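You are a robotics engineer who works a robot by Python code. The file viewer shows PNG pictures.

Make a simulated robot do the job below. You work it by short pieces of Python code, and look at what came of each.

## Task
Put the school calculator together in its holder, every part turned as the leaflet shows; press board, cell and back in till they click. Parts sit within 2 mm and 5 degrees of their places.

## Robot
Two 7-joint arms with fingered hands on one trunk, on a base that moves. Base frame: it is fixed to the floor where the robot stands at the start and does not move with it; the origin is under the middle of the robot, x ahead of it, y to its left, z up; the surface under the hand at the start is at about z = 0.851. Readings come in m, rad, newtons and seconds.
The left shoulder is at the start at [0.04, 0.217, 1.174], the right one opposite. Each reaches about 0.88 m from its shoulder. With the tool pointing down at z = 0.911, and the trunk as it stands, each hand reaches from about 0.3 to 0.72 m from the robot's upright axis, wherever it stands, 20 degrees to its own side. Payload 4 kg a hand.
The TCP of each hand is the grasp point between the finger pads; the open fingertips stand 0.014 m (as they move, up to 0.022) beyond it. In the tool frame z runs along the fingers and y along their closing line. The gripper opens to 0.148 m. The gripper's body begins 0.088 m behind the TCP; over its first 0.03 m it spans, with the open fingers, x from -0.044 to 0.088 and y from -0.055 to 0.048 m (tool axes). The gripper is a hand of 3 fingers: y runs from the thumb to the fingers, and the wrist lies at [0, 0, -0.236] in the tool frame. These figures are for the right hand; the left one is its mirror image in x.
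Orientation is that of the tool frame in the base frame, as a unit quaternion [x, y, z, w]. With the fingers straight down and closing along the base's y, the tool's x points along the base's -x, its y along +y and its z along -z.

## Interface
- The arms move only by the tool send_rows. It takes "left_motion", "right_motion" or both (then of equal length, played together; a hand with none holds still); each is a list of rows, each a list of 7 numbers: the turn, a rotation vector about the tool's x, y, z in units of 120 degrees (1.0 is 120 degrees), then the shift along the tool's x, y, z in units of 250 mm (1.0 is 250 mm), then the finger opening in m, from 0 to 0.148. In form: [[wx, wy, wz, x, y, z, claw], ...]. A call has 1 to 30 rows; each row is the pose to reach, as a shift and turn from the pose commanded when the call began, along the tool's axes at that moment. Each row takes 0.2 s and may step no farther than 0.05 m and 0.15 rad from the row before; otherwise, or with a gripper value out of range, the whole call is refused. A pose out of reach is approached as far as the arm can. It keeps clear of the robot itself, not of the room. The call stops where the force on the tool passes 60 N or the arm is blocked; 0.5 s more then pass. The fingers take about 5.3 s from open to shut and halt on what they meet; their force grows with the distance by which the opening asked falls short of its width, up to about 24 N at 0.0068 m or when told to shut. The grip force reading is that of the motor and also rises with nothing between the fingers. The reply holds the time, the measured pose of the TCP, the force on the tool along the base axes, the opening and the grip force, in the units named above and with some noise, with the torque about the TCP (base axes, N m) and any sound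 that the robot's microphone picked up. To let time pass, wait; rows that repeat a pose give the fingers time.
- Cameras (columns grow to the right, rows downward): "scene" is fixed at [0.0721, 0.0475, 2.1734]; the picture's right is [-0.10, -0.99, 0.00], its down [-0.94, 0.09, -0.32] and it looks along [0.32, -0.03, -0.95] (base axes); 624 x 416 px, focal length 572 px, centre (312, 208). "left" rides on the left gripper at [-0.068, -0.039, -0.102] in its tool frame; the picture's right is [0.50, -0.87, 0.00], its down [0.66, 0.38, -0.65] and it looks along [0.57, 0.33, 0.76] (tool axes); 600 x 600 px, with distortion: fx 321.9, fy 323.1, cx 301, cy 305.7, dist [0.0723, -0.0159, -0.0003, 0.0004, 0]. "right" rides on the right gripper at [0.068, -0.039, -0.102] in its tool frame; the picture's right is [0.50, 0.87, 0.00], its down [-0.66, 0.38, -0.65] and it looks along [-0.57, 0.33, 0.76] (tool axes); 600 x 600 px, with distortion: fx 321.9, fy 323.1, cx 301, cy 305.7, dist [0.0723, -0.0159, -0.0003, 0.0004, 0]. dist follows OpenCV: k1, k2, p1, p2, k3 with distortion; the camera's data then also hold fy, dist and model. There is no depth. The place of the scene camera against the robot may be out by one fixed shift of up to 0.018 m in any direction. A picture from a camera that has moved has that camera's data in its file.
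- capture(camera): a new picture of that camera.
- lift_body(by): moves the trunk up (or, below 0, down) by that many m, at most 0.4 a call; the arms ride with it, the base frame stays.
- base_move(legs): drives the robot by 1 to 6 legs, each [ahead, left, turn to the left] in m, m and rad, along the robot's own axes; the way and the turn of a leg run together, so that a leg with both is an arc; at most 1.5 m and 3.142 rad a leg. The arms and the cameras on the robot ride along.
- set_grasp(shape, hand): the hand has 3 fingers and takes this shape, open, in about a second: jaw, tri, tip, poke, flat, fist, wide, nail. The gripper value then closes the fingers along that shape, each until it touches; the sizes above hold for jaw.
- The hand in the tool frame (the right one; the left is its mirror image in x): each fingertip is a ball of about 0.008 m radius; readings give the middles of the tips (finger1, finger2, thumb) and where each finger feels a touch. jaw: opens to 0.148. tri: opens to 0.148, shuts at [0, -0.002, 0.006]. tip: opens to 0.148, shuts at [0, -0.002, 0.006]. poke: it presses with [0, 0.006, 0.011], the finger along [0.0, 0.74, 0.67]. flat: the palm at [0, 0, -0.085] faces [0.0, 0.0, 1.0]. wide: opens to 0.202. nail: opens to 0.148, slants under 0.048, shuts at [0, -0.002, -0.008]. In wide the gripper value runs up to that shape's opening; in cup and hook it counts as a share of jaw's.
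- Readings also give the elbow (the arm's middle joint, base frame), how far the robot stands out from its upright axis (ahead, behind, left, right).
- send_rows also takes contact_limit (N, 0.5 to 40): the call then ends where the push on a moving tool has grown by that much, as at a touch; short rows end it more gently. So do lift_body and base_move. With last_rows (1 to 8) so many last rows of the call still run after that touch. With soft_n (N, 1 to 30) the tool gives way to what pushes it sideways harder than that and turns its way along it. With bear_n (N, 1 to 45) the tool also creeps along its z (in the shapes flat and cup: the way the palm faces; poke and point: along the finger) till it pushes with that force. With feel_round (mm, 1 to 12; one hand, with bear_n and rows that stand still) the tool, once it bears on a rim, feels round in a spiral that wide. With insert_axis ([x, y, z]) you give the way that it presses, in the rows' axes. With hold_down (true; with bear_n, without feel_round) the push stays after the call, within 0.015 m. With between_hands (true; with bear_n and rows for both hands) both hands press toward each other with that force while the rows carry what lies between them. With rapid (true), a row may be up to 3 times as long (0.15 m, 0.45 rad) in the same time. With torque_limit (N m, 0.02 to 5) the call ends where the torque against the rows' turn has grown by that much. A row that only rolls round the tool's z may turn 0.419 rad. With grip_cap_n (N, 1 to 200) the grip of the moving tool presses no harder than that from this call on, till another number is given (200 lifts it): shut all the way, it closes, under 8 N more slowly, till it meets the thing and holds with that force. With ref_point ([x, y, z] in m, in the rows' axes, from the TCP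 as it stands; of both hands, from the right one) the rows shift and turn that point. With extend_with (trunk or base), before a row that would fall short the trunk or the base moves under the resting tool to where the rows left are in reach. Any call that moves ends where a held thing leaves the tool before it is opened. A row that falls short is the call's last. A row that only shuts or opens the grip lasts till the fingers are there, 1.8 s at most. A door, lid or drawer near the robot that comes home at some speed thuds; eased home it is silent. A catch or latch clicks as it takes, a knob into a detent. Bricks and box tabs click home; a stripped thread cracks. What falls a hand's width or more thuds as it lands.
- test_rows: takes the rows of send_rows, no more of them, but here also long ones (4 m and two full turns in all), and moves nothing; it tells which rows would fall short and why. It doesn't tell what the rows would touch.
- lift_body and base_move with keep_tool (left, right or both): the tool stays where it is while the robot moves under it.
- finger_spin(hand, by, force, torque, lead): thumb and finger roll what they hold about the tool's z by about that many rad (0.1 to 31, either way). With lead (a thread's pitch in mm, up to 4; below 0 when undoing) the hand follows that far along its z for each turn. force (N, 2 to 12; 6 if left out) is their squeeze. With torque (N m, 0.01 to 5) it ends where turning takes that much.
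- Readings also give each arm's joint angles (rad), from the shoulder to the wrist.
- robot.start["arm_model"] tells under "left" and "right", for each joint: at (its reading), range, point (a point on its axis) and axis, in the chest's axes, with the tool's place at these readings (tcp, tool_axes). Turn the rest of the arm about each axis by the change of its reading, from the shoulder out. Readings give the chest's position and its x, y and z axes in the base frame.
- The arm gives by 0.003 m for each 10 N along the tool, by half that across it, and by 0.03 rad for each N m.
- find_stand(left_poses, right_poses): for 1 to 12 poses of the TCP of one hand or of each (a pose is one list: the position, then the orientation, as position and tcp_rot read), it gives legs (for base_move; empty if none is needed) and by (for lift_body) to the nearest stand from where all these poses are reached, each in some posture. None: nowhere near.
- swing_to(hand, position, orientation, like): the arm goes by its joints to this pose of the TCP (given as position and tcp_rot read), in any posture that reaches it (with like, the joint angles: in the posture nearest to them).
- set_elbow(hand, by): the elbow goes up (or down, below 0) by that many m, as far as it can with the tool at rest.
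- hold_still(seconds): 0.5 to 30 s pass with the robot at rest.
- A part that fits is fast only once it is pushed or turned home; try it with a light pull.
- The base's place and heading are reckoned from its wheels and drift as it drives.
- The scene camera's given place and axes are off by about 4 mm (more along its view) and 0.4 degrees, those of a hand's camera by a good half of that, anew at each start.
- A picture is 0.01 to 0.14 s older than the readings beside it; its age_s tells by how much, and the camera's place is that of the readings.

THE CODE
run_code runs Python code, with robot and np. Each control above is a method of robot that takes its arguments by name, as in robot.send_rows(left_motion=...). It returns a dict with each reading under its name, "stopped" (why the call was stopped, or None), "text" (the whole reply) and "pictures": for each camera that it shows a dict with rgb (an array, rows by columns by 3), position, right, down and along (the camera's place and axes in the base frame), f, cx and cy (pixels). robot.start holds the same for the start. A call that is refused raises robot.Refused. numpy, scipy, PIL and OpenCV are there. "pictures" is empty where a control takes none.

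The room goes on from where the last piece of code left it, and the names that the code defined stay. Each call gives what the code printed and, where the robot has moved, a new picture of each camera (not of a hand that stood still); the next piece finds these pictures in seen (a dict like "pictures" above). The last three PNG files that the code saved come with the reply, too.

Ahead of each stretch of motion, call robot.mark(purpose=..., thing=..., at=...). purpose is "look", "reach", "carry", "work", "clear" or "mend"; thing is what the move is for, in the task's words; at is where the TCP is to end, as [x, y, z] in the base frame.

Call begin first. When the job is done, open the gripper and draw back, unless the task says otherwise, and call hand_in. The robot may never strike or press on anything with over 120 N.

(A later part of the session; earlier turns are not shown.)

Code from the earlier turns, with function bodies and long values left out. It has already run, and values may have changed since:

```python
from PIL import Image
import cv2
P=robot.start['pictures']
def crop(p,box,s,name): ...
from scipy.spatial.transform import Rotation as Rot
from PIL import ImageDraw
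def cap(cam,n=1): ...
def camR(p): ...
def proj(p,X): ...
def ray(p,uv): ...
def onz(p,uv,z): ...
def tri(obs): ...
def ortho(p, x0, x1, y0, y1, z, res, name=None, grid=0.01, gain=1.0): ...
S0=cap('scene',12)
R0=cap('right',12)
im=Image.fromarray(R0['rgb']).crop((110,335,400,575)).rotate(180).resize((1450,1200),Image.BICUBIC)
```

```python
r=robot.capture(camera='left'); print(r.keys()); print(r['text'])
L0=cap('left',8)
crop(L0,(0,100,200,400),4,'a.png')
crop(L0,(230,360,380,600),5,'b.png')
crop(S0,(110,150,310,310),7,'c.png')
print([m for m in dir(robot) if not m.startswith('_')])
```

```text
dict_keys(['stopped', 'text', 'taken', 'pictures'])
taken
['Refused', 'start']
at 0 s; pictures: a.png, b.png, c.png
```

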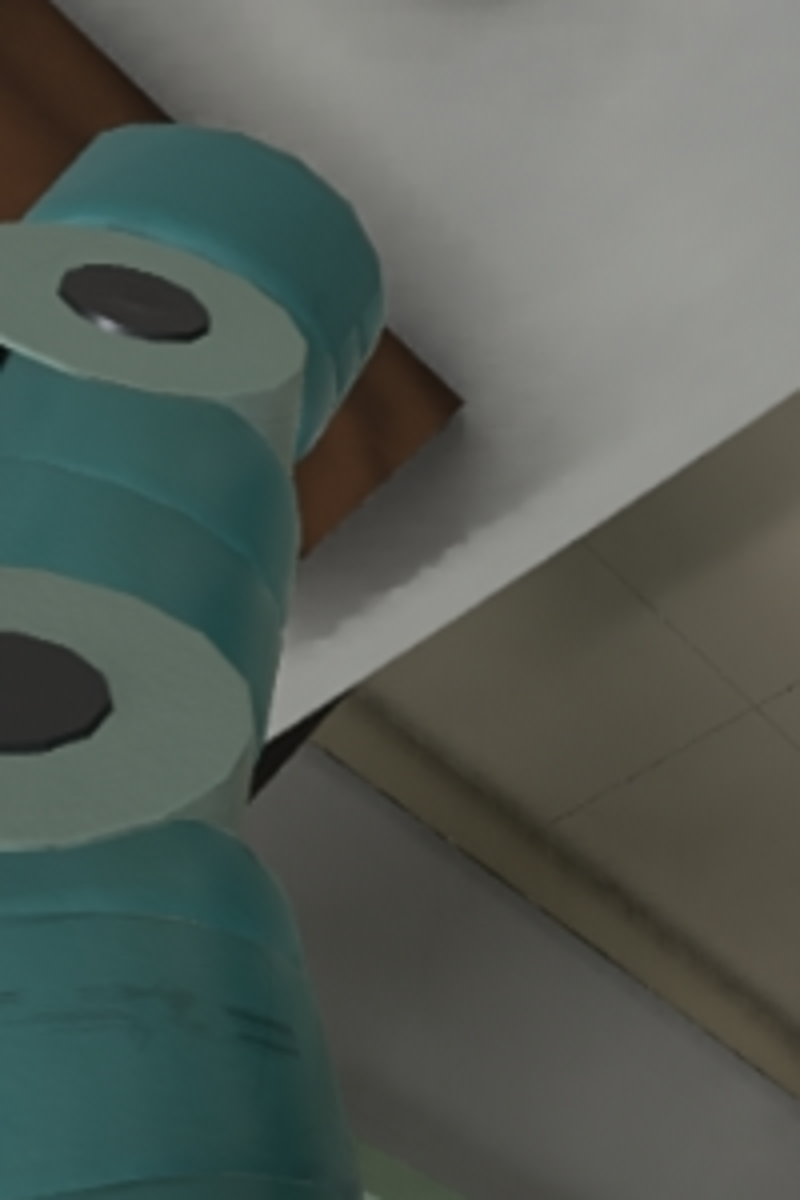

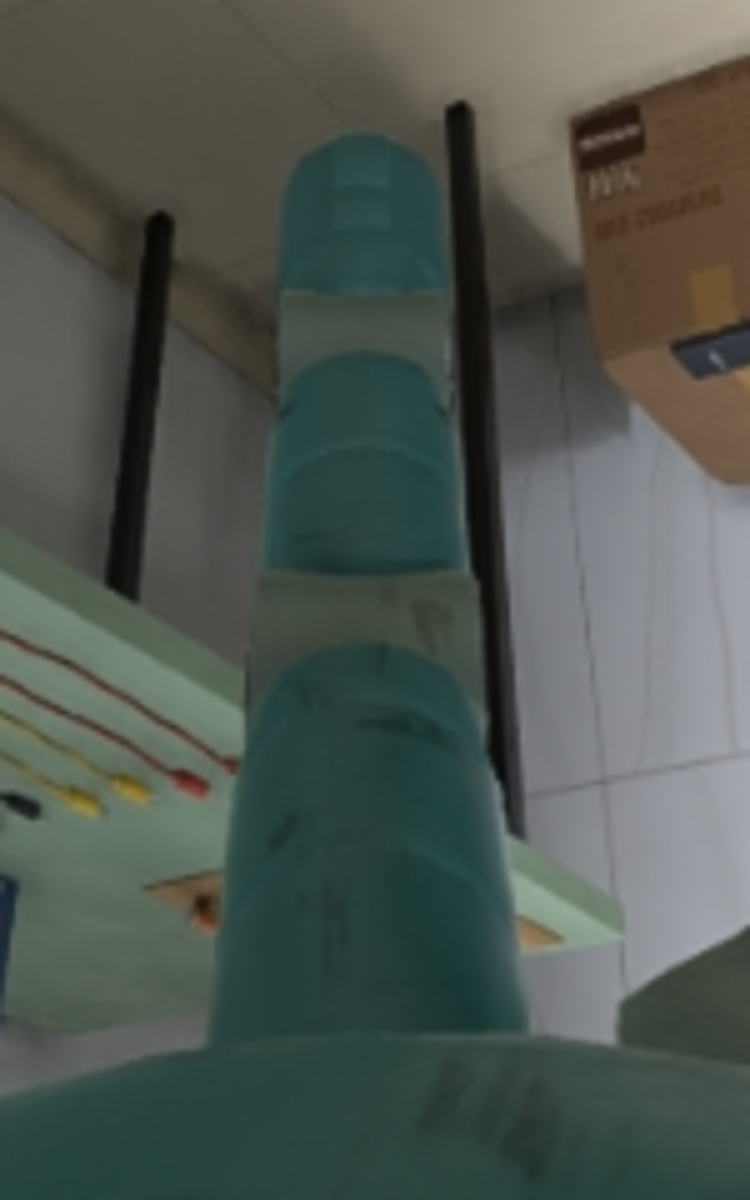

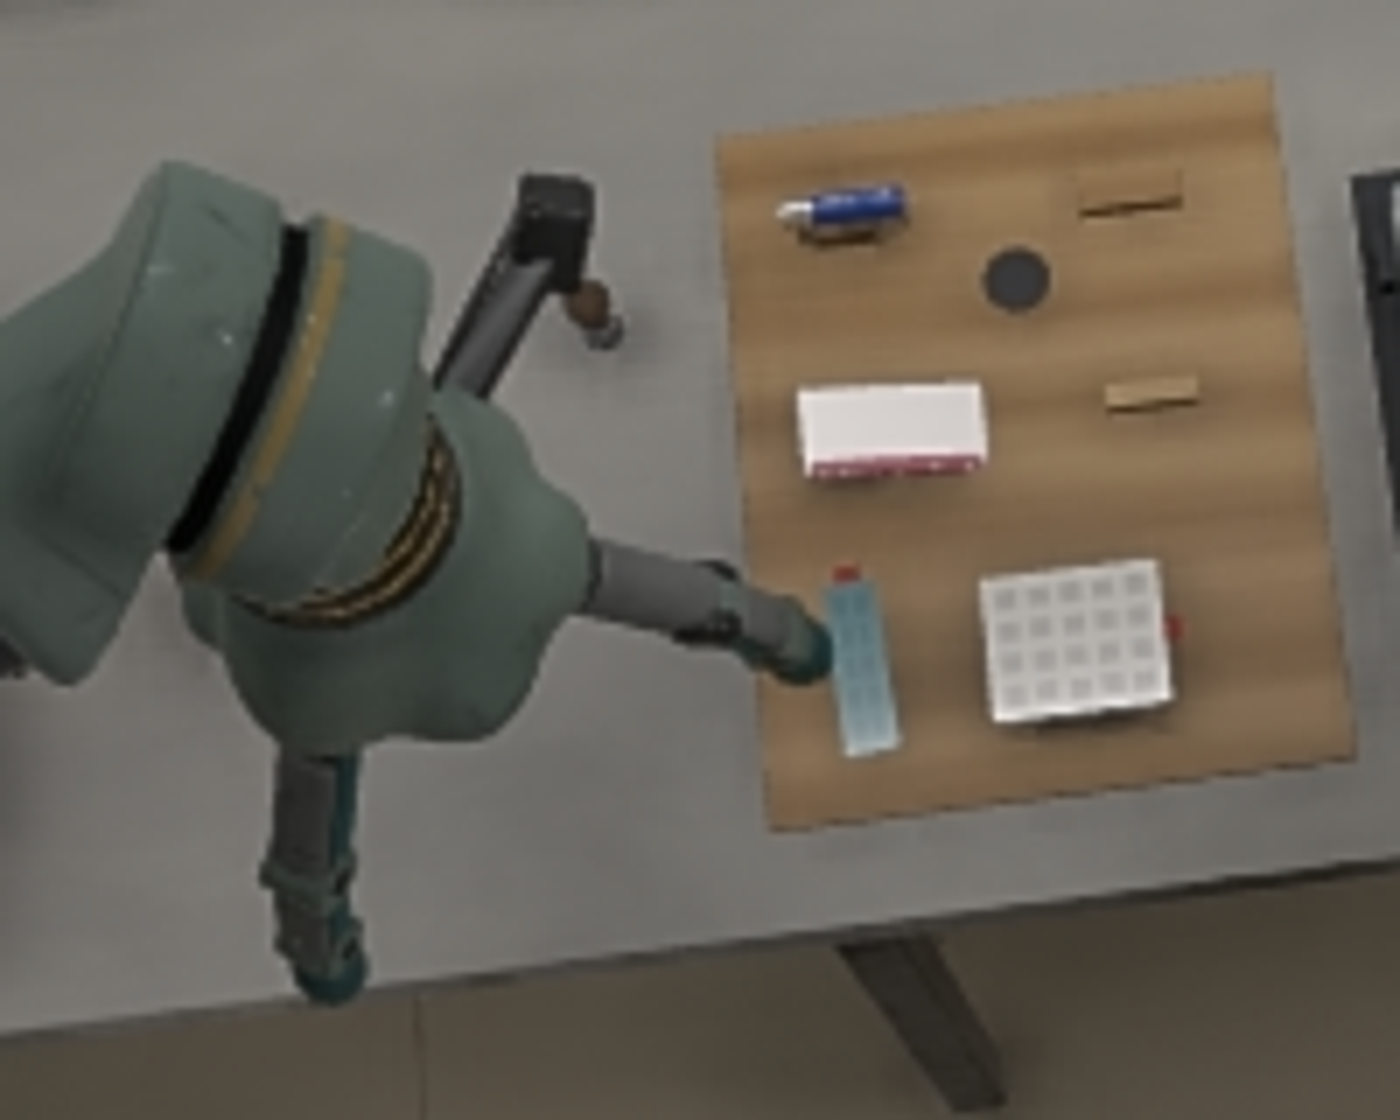

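```python
from scipy.spatial.transform import Slerp
np.set_printoptions(precision=4,suppress=True,linewidth=160)
ST={'last':robot.start}
CMD={h:[np.array(robot.start[h+'_position']),Rot.from_quat(robot.start[h+'_tcp_rot']),0.148] for h in('left','right')}
RD=Rot.from_quat([0,1,0,0])
def yaw(deg): return Rot.from_euler('z',deg,degrees=True)*RD
def meas(h,r=None):
    r=r or ST['last']; return np.array(r[h+'_position']),Rot.from_quat(r[h+'_tcp_rot'])
def rows_of(h,poses):
    p0,R0_,_=CMD[h]; out=[]
    for p,R,w in poses:
        out.append([float(v) for v in list((R0_.inv()*R).as_rotvec()/np.radians(120))+list(R0_.inv().apply(np.asarray(p)-p0)/0.25)+[w]])
    return out
def line(a,b,n,smooth=True,wnow=True):
    sl=Slerp([0,1],Rot.concatenate([a[1],b[1]])); out=[]
    for i in range(1,n+1):
        s=i/n
        if smooth: s=0.5*s+0.5*(3*s*s-2*s**3)
        out.append((np.asarray(a[0])*(1-s)+np.asarray(b[0])*s,sl(min(s,1)),b[2] if wnow else a[2]*(1-s)+b[2]*s))
    return out
def show(r,hs=('left',)):
    print('t',r.get('t'),'stopped:',r['stopped'])
    for h in hs:
        p,R=meas(h,r)
        print(h,'pos',p,'ypr',np.round((R*RD.inv()).as_euler('ZYX',degrees=True),2),'cmd',CMD[h][0],'F',r[h+'_ft_force'],'T',r[h+'_ft_torque'],'w',r[h+'_width'],'g',r[h+'_grip_force'])
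        print('  tips',r[h+'_fingertips'])
    std=set(robot.start.keys())
    for k in r:
        if k not in std: print('  ',k,':',r[k])
LOG=[]
def send(left=None,right=None,**kw):
    a={}
    if left: a['left_motion']=rows_of('left',left)
    if right: a['right_motion']=rows_of('right',right)
    r=robot.send_rows(**a,**kw); ST['last']=r; LOG.append({k:v for k,v in r.items() if k!='pictures'})
    for h,ps in(('left',left),('right',right)):
        if ps:
            if r['stopped'] or 'bear_n' in kw or 'soft_n' in kw:
                p,R=meas(h,r); CMD[h]=[p,R,ps[-1][2]]
            else: CMD[h]=[np.asarray(ps[-1][0],float),ps[-1][1],ps[-1][2]]
    show(r,[h for h,ps in(('left',left),('right',right)) if ps]); return r
robot.mark(purpose='reach',thing='display',at=[0.535,0.17,1.0])
r=robot.set_grasp(shape='nail',hand='left'); ST['last']=r; show(r)
tgt=(np.array([0.535,0.17,1.0]),yaw(90),0.148)
ps=line(CMD['left'],tgt,15)
print(robot.test_rows(left_motion=rows_of('left',ps))['text'])
r=send(left=ps); print(r['text'])
L1=cap('left',6); L1['pose']=meas('left'); L1['tips']=np.array(r['left_fingertips'])
ortho(L1,0.40,0.68,-0.13,0.26,0.855,0.00025,'a.png',grid=0.02)
```

```text
t 0.9 stopped: None
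left pos [0.375  0.2564 1.1567] ypr [-0.11  0.11 -0.11] cmd [0.3748 0.2562 1.1571] F [-1.0, -0.1, 0.9] T [0.0, 0.0, 0.0] w 0.1481 g 0.1
  tips [[-0.0712, 0.0408, 0.0064], [0.0713, 0.0404, 0.0063], [0.0002, -0.0819, 0.0066]]
every row is in reach
left fingertips at the last pose, as now bent (base frame): [[0.492, 0.24, 0.996], [0.492, 0.098, 0.996], [0.615, 0.169, 0.996]]
t 5.2 stopped: None
left pos [0.5337 0.1679 1.0014] ypr [89.84  0.16 -0.  ] cmd [0.535 0.17  1.   ] F [-0.5, -0.3, 0.5] T [-0.03, 0.0, 0.0] w 0.1481 g 0.1
  tips [[-0.0712, 0.0408, 0.0064], [0.0713, 0.0404, 0.0063], [0.0002, -0.0819, 0.0066]]
   left joints allow a turn about the tool's z of : [3.491, -2.967]
t: 5.2
left_position: [0.5337, 0.1679, 1.0014]
left_tcp_rot: [-0.706, 0.708, -0.001, -0.001]
left_ft_force: [-0.5, -0.3, 0.5]
left_ft_torque: [-0.03, 0.0, 0.0]
left_width: 0.1481
left_grip_force: 0.1
left_shape: nail
left_fingertips: [[-0.0712, 0.0408, 0.0064], [0.0713, 0.0404, 0.0063], [0.0002, -0.0819, 0.0066]]
left_joint angles: [1.648, 0.574, -1.475, 1.604, -2.222, 2.101, 0.316]
left_elbow: [0.3616, 0.3909, 1.2001]
right_position: [0.3775, -0.0686, 1.1148]
right_tcp_rot: [0.0, 1.0, -0.001, -0.001]
right_ft_force: [0.2, -0.1, 0.4]
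right_ft_torque: [-0.01, -0.02, 0.01]
right_width: 0.1476
right_grip_force: 0.1
right_shape: jaw
right_fingertips: [[0.0713, 0.0409, 0.0059], [-0.071, 0.0405, 0.0067], [-0.0004, -0.0829, 0.0062]]
right_joint angles: [1.829, 0.412, -1.267, 2.002, -2.023, 2.309, 2.403]
right_elbow: [0.3732, -0.3336, 1.2715]
left joints allow a turn about the tool's z of: [3.491, -2.967]
trunk travel left (down, up): [-0.345, 0.161]
robot x, y, heading: [0.0006, 0.0046, -0.002]
stands out: [0.624, 0.276, 0.46, 0.403]
chest position: [0.0045, 0.0015, 1.1732]
chest axes: [[1.0, 0.0, -0.0048], [0.0, 1.0, -0.0004], [0.0048, 0.0004, 1.0]]
at 5 s; pictures: scene, left, a.png
```

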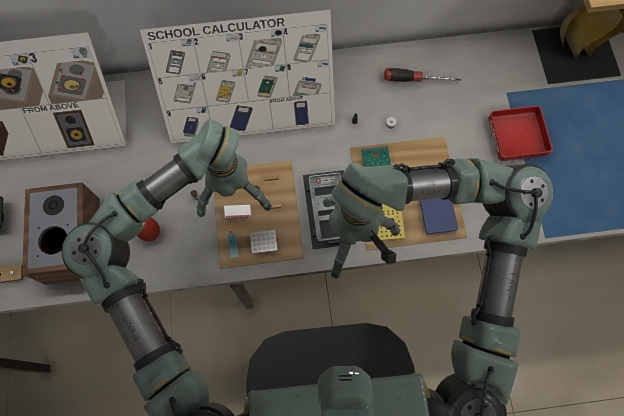

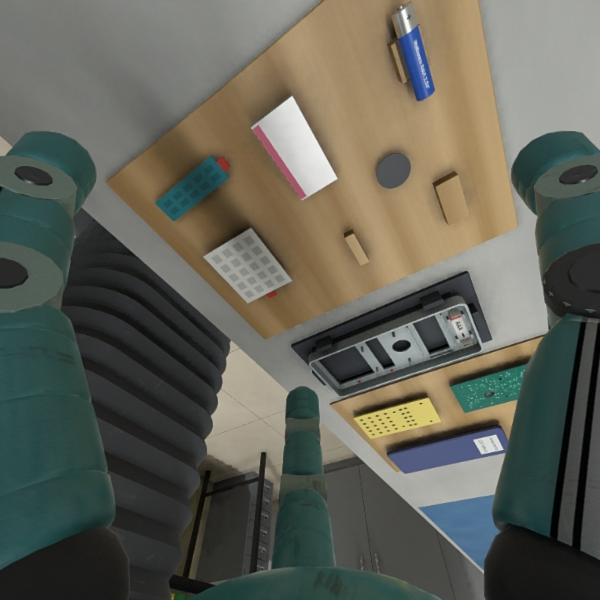

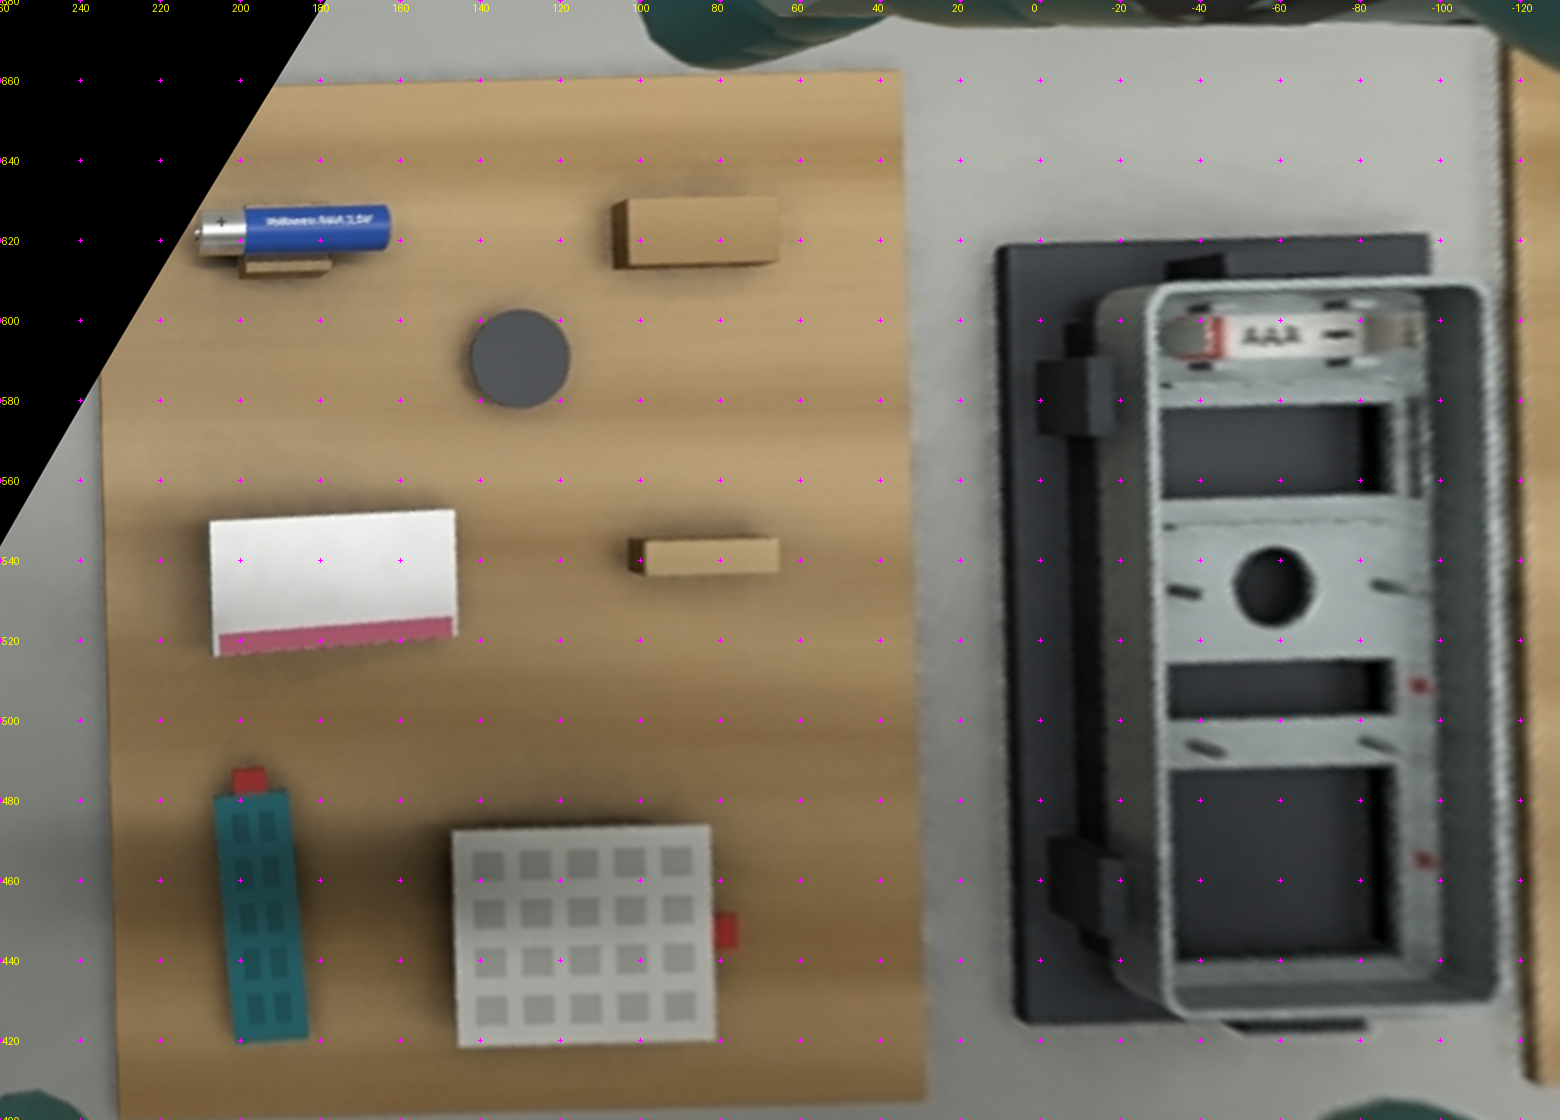

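```python
R1=cap('right',8)
def o2p(p,x,y,z=855): return proj(p,np.array([x,y,z])/1000.)
def T2(name,*obs):
    X,e=tri([(o[0],o2p(*o)) for o in obs]); print(name,np.round(X*1000,1),e); return X
T2('mat fr',(L1,662.5,34.5),(R0,665,31.5))
T2('mat nr',(L1,405.3,28.5),(R0,411,25))
T2('disp fl',(L1,550,207.7),(R0,561.5,212,865))
T2('disp fr',(L1,552.7,146.5),(R0,552.5,138,865))
T2('disp nl',(L1,516,206.5),(R0,529.5,211,865))
T2('disp nr',(L1,521.3,145.7),(R0,522,137,865))
T2('disc',(L1,590.5,130),(R0,589.5,124.5,865))
T2('num fl',(L1,472.5,147),(R0,484.5,149.5,865))
T2('num nr',(L1,420,81),(R0,434.3,86,865))
T2('strip tab',(L1,485,197.7),(R0,489,188.5,865))
T2('hole',(L1,533.5,-58.3),(R0,544,-45.2,860))
T2('red1',(L1,508.7,-94.5),(R0,520.3,-79.8,860))
T2('red2',(L1,465,-96),(R0,478.8,-80.8,860))
T2('cell',(L1,622.3,199),(R0,629,206,865))
crop(L1,(140,70,420,330),5,'a.png')
crop(R1,(300,220,470,390),7,'b.png')
crop(L1,(280,260,530,480),6,'c.png')
```

```text
mat fr [664.3  32.2 853.7] [array([2.1, 0.4]), array([ 0.6, -0.7])]
mat nr [408.3  26.9 855.5] [array([3. , 0.3]), array([ 2.8, -1.1])]
disp fl [554.1 207.7 871.9] [array([5.3, 0.9]), array([ 2.1, -0.5])]
disp fr [555.3 145.2 856.8] [array([4.1, 0.6]), array([ 1.9, -0.8])]
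disp nl [522.6 206.6 872.4] [array([5.2, 0.9]), array([ 2.3, -0.4])]
disp nr [524.2 144.4 856.9] [array([4. , 0.6]), array([ 2.1, -0.7])]
disc [592.3 129.8 858.3] [array([3.4, 0.5]), array([ 1.4, -0.8])]
num fl [480.5 149.7 868. ] [array([4.3, 0.5]), array([ 2.6, -0.6])]
num nr [430.7  86.9 867.7] [array([3.7, 0.3]), array([ 3. , -0.8])]
strip tab [489.5 196.1 859.3] [array([5.2, 0.8]), array([ 2.7, -0.4])]
hole [537.  -45.7 867.3] [array([2. , 0.6]), array([ 1.3, -1. ])]
red1 [513.5 -79.5 867.9] [array([1.8, 0.7]), array([ 1.4, -1.1])]
red2 [472.5 -80.3 868.5] [array([2. , 0.6]), array([ 1.8, -1.2])]
cell [620.7 200.4 872. ] [array([3.8, 0.3]), array([ 1.1, -0.6])]
at 5 s; pictures: a.png, b.png, c.png
```

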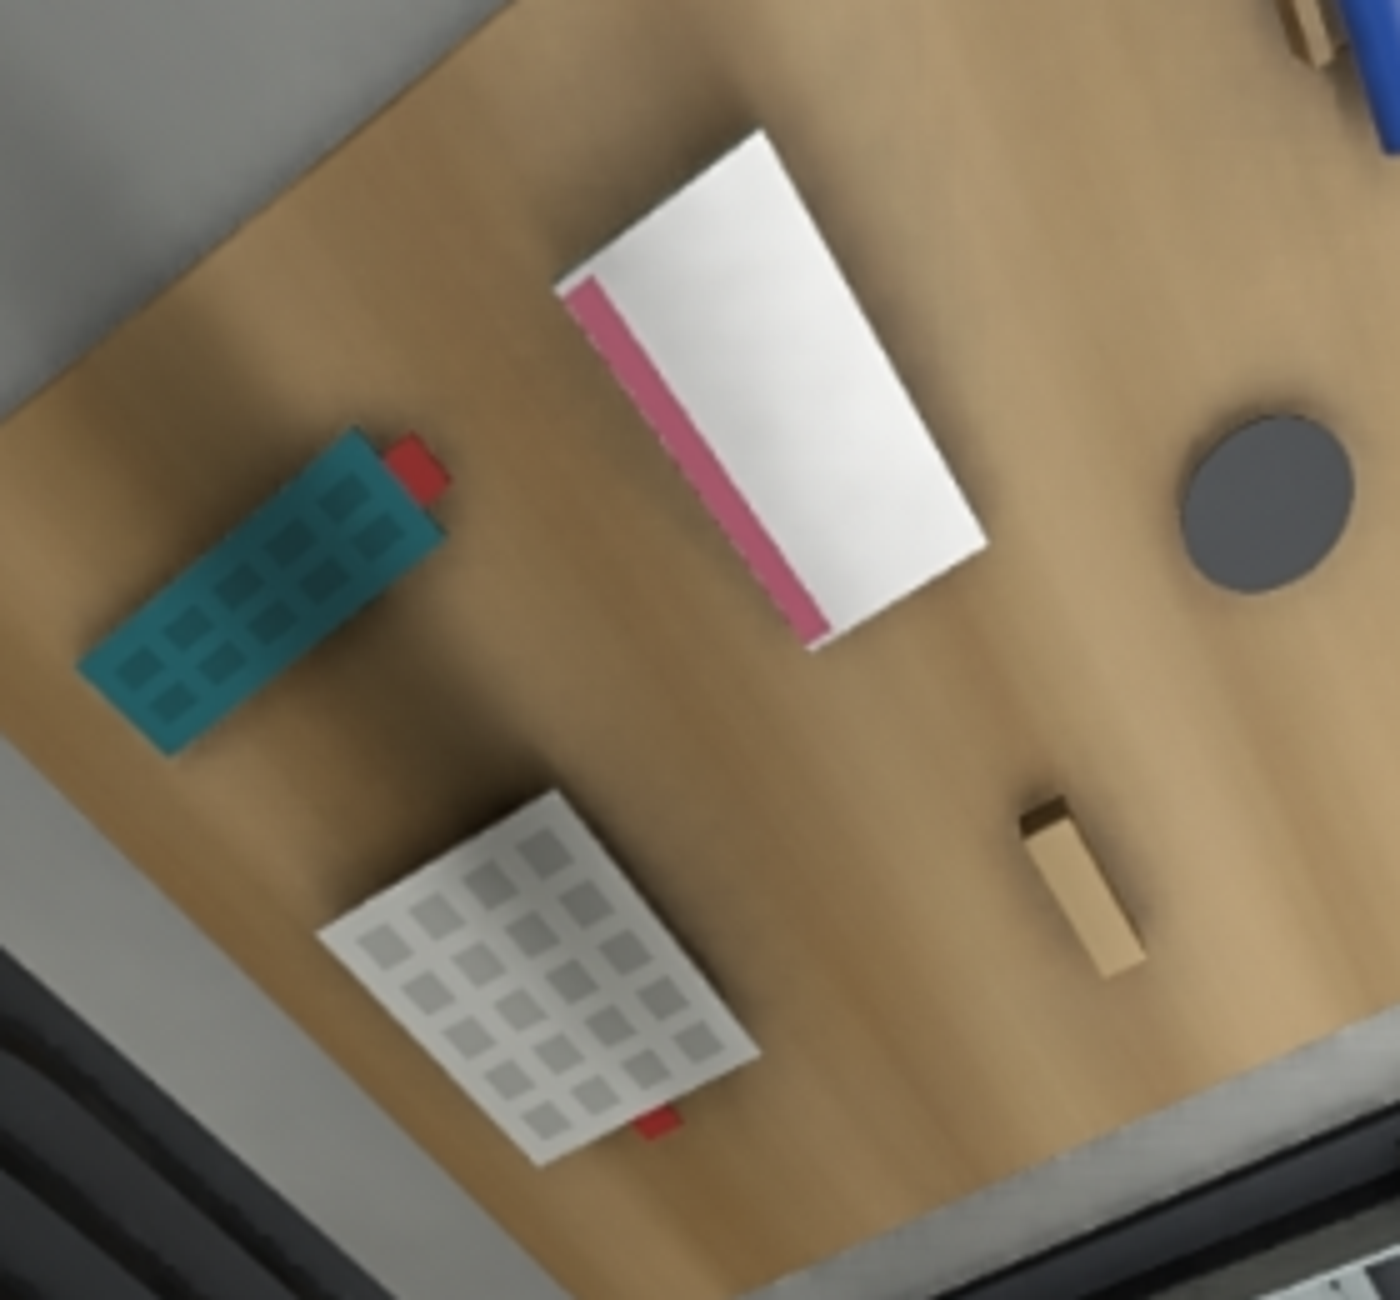

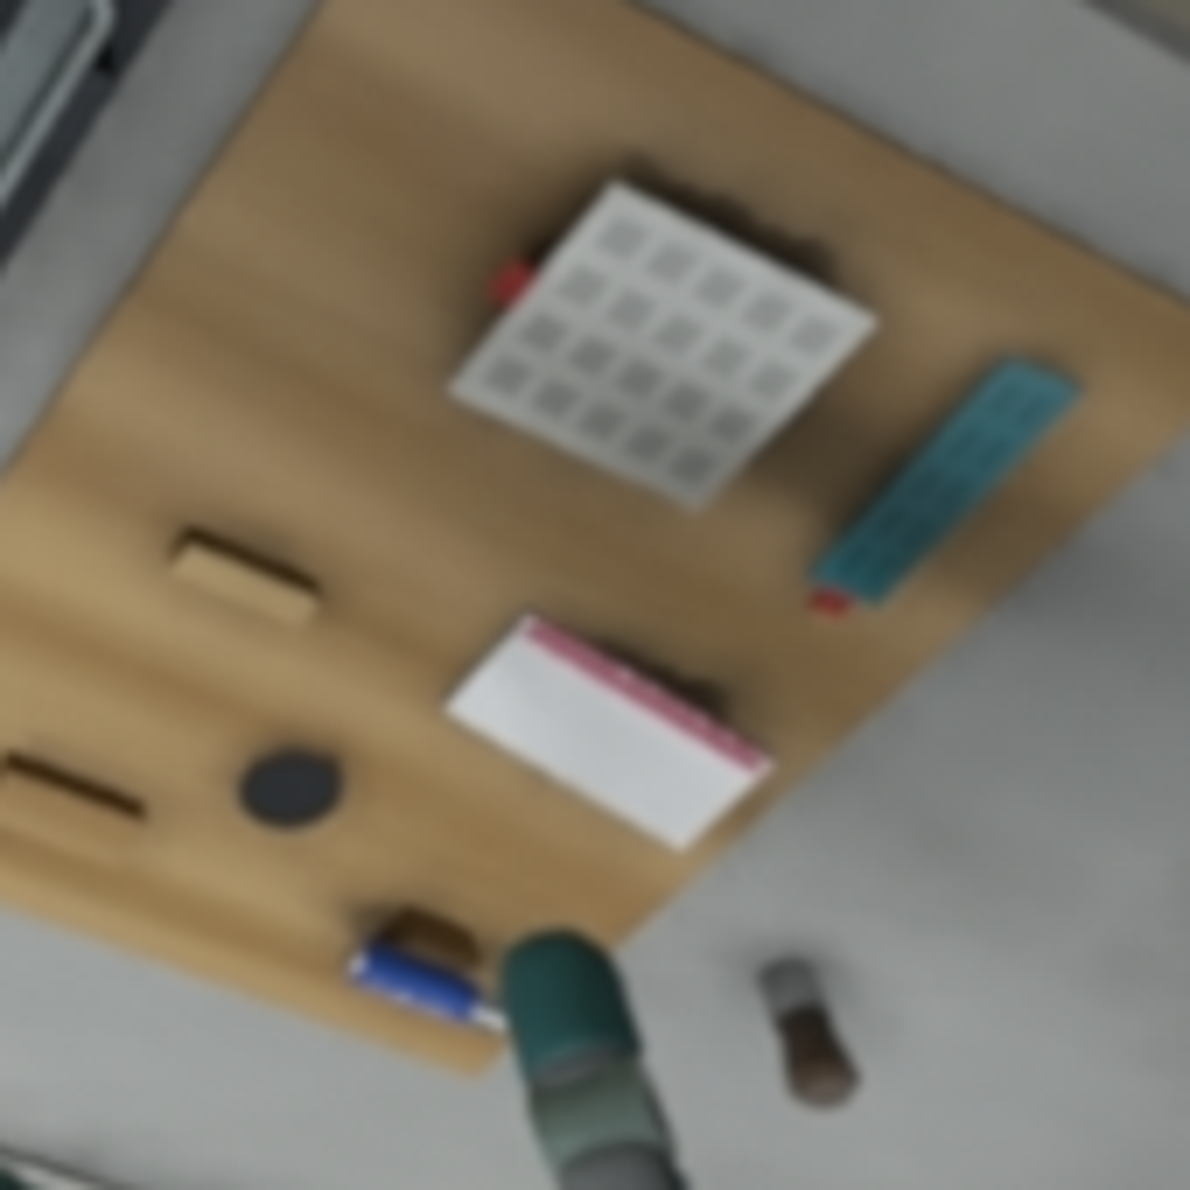

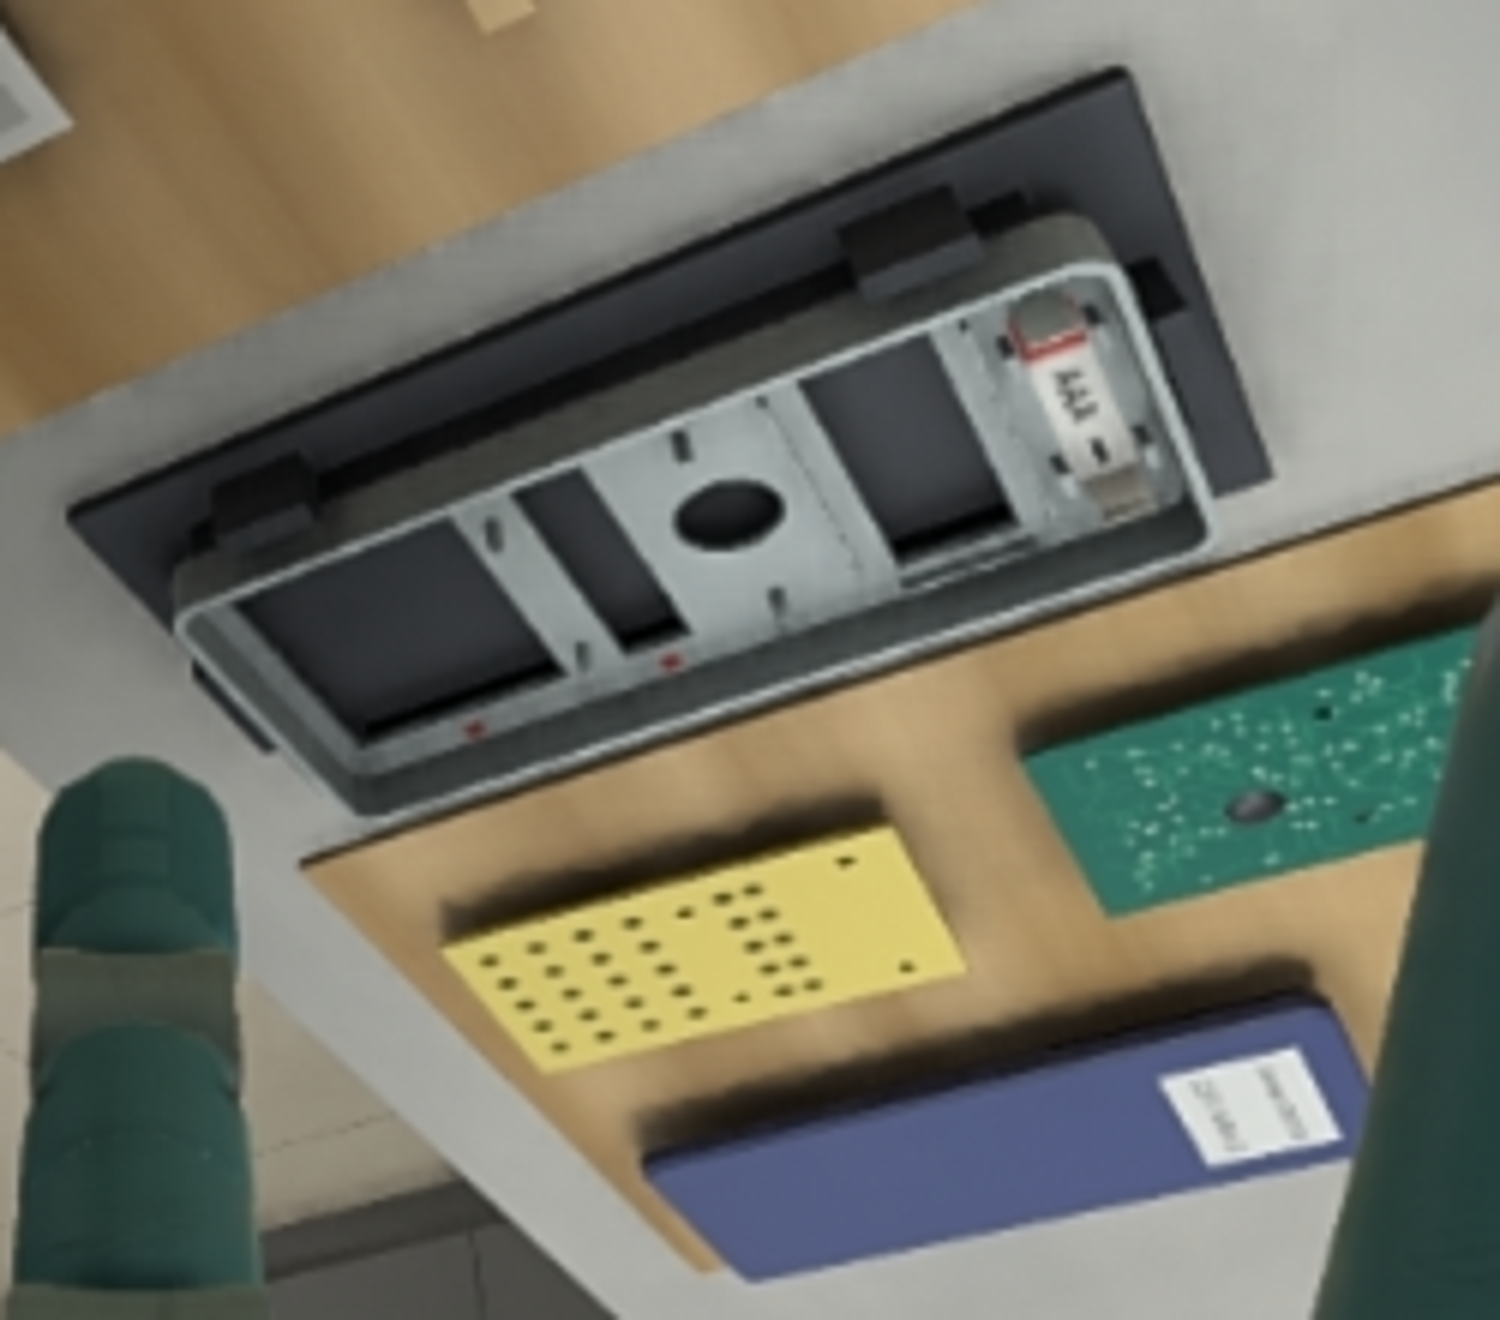

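```python
for nm,p,(tp,tR) in (('L0',L0,meas('left',robot.start)),('L1',L1,L1['pose']),('seen',seen['left'],L1['pose']),('R0',R0,meas('right',robot.start)),('R1',R1,meas('right'))):
    print(nm,tR.inv().apply(p['position']-tp),tR.inv().apply(p['along']),tR.inv().apply(p['right']))
def sync(h):
    p,R=meas(h); CMD[h][0]=p; CMD[h][1]=R
def snap(h='left',n=6):
    p=cap(h,n); p['cam']=h
    if h!='scene': p['pose']=meas(h); p['tips']=np.array(ST['last'][h+'_fingertips'])
    return p
sync('left')
Rd=Rot.from_euler('z',1.5,degrees=True)*Rot.from_euler('x',13.5,degrees=True)
nd=Rd.apply([0,0,1]); cd=np.array([0.537,0.176,0.8645])
tgt=(cd+nd*0.06,Rd*yaw(90),0.06)
robot.mark(purpose='reach',thing='display',at=[float(v) for v in tgt[0]])
r=send(left=line(CMD['left'],tgt,14))
L2=snap(); R2=snap('right')
crop(L2,(100,0,500,400),3,'a.png')
crop(R2,(300,220,520,440),5,'b.png')
```

```text
L0 [-0.0682 -0.0405 -0.102 ] [0.5672 0.3248 0.7569] [ 0.4979 -0.8672 -0.001 ]
L1 [-0.0691 -0.0395 -0.1025] [0.5658 0.3269 0.7569] [ 0.5005 -0.8658 -0.0001]
seen [-0.0691 -0.0395 -0.1025] [0.5658 0.3269 0.7569] [ 0.5005 -0.8658 -0.0001]
R0 [ 0.0672 -0.0389 -0.1022] [-0.5673  0.3269  0.7558] [0.5003 0.8659 0.001 ]
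R1 [ 0.0677 -0.0403 -0.1028] [-0.5666  0.328   0.7559] [ 0.5002  0.8659 -0.0008]
t 8.3 stopped: None
left pos [0.5361 0.1614 0.9251] ypr [ 91.64 -13.65  -0.03] cmd [0.5374 0.162  0.9228] F [1.1, 0.0, -0.6] T [-0.02, 0.06, 0.0] w 0.0583 g 0.2
  tips [[-0.0335, 0.0186, -0.0002], [0.0333, 0.019, -0.0002], [-0.0004, -0.038, -0.0013]]
   left joints allow a turn about the tool's z of : [3.665, -2.793]
at 8 s; pictures: scene, left, a.png, b.png
```

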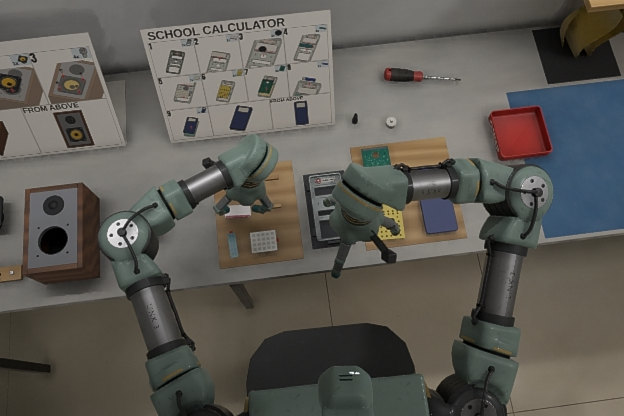

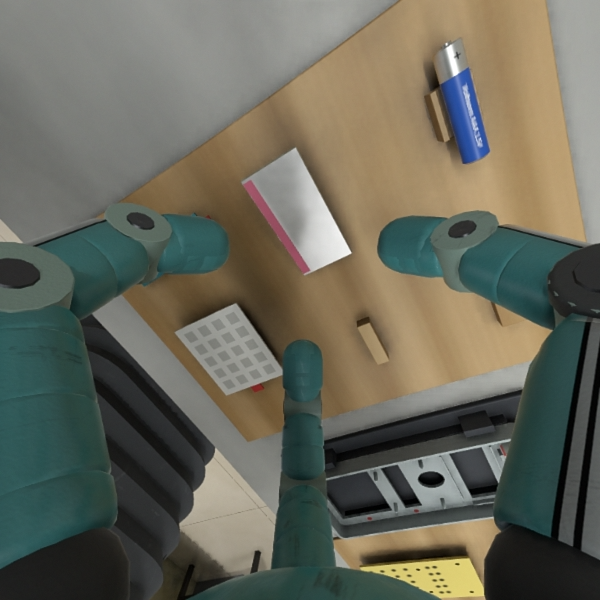

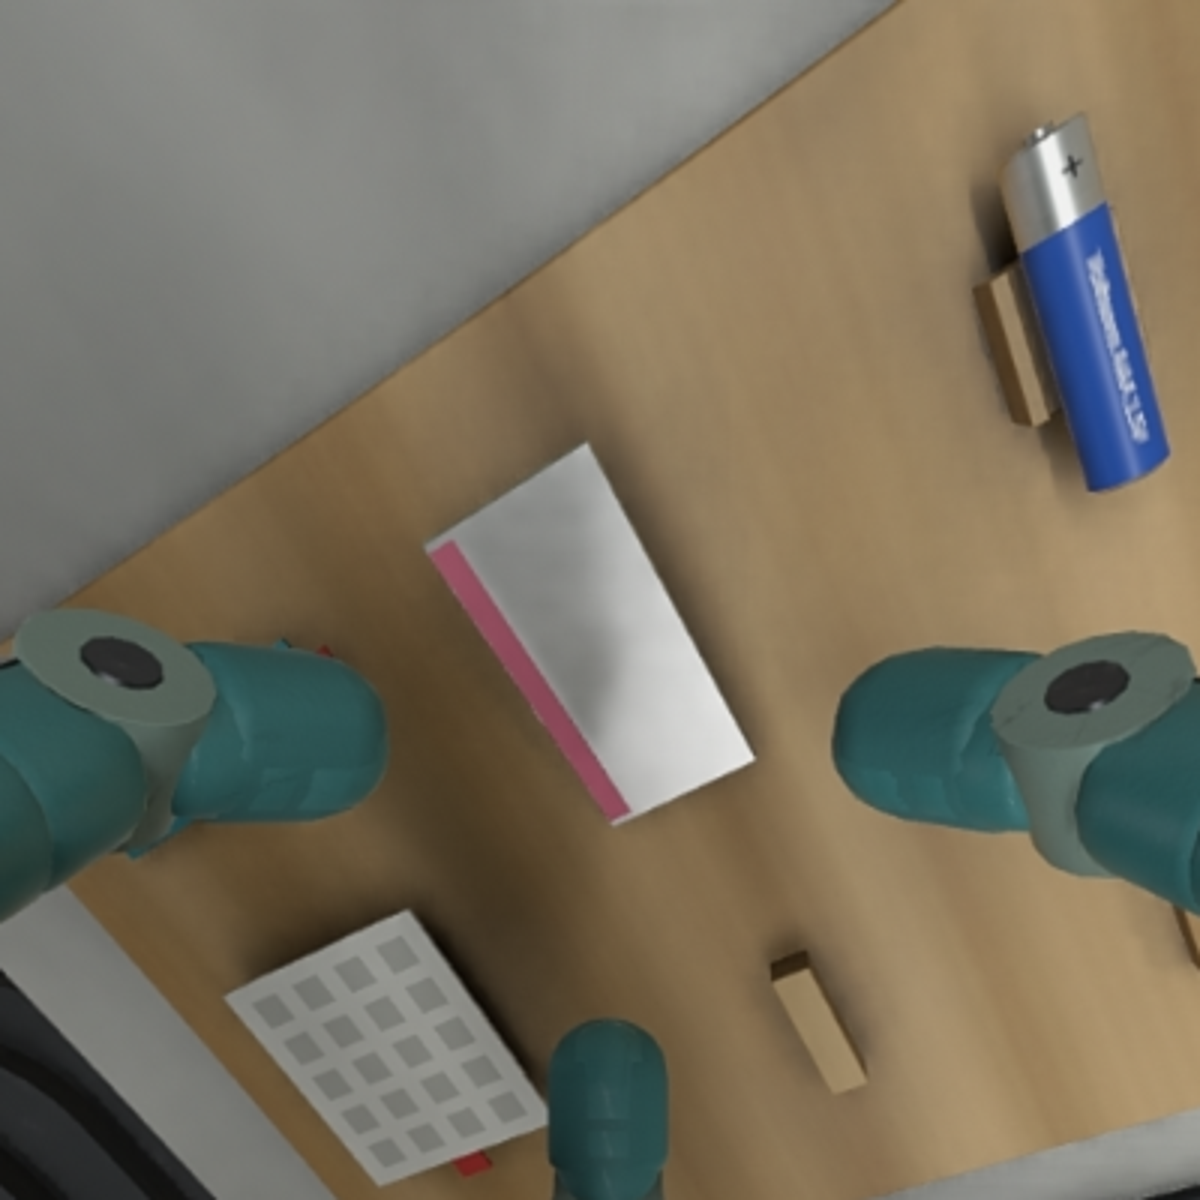

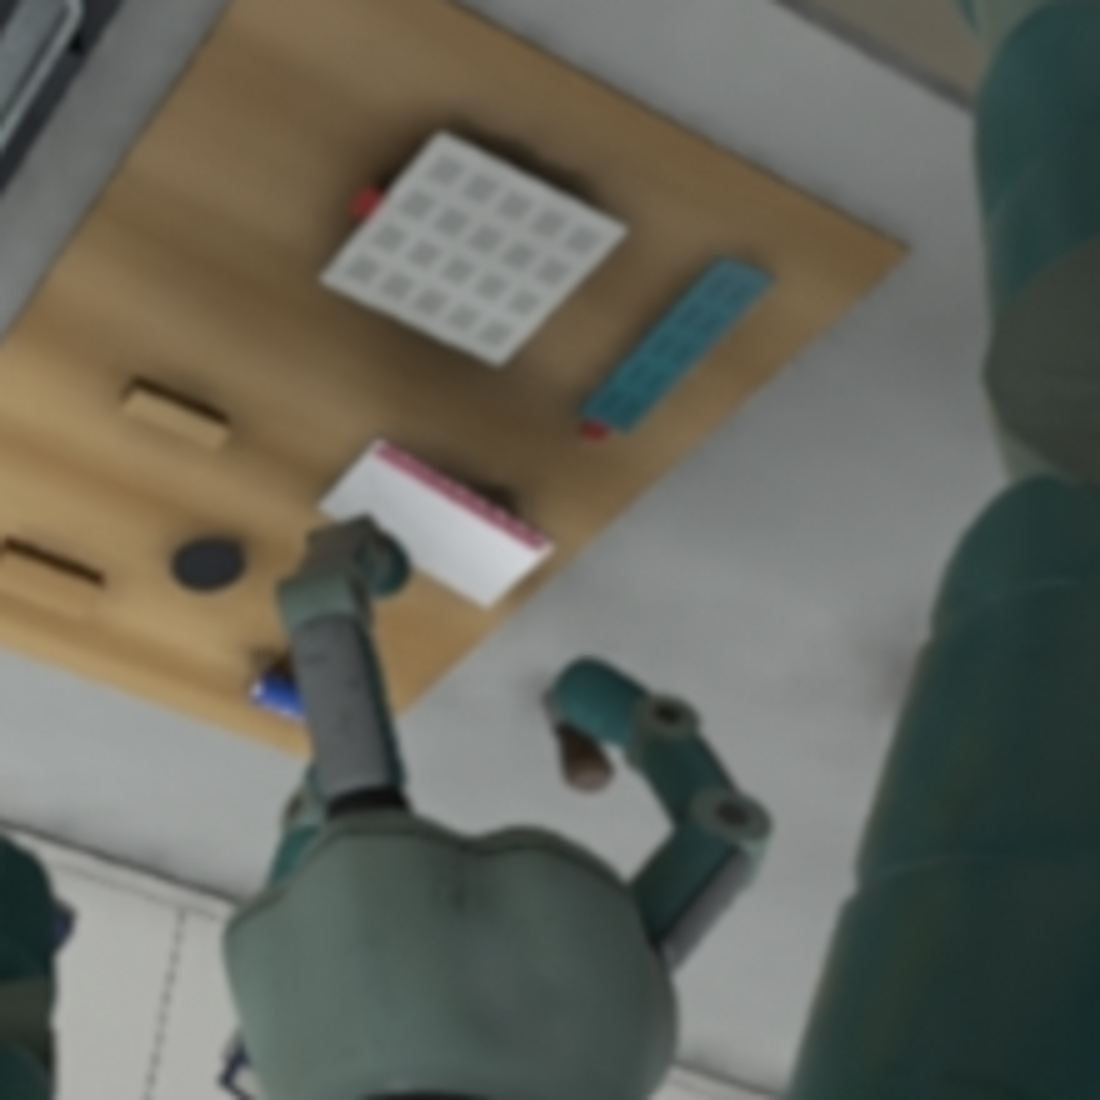

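```python
MP={'left':np.array([-0.068,-0.0393,-0.102]),'right':np.array([0.068,-0.0393,-0.102])}
def _mr(h):
    s=1 if h=='left' else -1
    al=np.array([0.5658*s,0.3269,0.7569]); al/=np.linalg.norm(al); ri=np.array([0.5003,-0.8659*s,0]); ri-=al*(ri@al); ri/=np.linalg.norm(ri)
    return np.array([ri,np.cross(al,ri),al])
MR={h:_mr(h) for h in MP}
def tcp_from(p,h):
    R=Rot.from_matrix(camR(p).T@MR[h]); return p['position']-R.apply(MP[h]),R
for p,h in((L0,'left'),(L1,'left'),(L2,'left'),(R0,'right'),(R1,'right'),(R2,'right')):
    p['cam']=h; t,R=tcp_from(p,h); print(t,(R*RD.inv()).as_euler('ZYX',degrees=True))
def sph(p,c,rad=0.008,n=72):
    d=c-p['position']; D=np.linalg.norm(d); d=d/D; a=np.cross(d,[0.3,0.2,1]); a/=np.linalg.norm(a); b=np.cross(d,a)
    th=np.linspace(0,2*np.pi,n); rr=rad*np.sqrt(1-(rad/D)**2)
    return c-d*rad**2/D+rr*(np.outer(np.cos(th),a)+np.outer(np.sin(th),b))
def overlay(p,curves,box,s,name,pts=None,gain=1):
    im=Image.fromarray(np.clip(p['rgb']*float(gain),0,255).astype(np.uint8)).crop(box); im=im.resize((int(im.width*s),int(im.height*s)),Image.BICUBIC); D=ImageDraw.Draw(im)
    for c in curves:
        uv=(proj(p,c)+0.5-np.array(box[:2]))*s
        D.line([tuple(q) for q in uv],fill=(255,0,0),width=1)
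    if pts is not None:
        for q in (np.asarray(pts)+0.5-np.array(box[:2]))*s: D.ellipse([q[0]-1.5,q[1]-1.5,q[0]+1.5,q[1]+1.5],fill=(255,255,0))
    im.save(name)
for p,nm in((L2,'a.png'),(L1,'b.png')):
    t,R=tcp_from(p,'left')
    overlay(p,[sph(p,t+R.apply(q)) for q in p['tips']],(140,180,460,420) if p is L2 else (0,110,600,440),5 if p is L2 else 2.8,nm)
t,R=tcp_from(L2,'left')
overlay(R2,[sph(R2,t+R.apply(q)) for q in L2['tips']],(340,310,470,410),10,'c.png',gain=1.5)
```

```text
[0.3748 0.2548 1.1571] [ 0.0439  0.0299 -0.0465]
[0.5339 0.169  1.0019] [89.8287  0.1638 -0.0057]
[0.5369 0.1626 0.9237] [ 91.6803 -13.5925   0.0917]
[ 0.3777 -0.069   1.1158] [-0.0005  0.0015 -0.    ]
[ 0.3779 -0.0695  1.1157] [-0.0057  0.0592 -0.0272]
[ 0.377  -0.0692  1.1154] [ 0.0468  0.2067 -0.0669]
at 8 s; pictures: a.png, b.png, c.png
```

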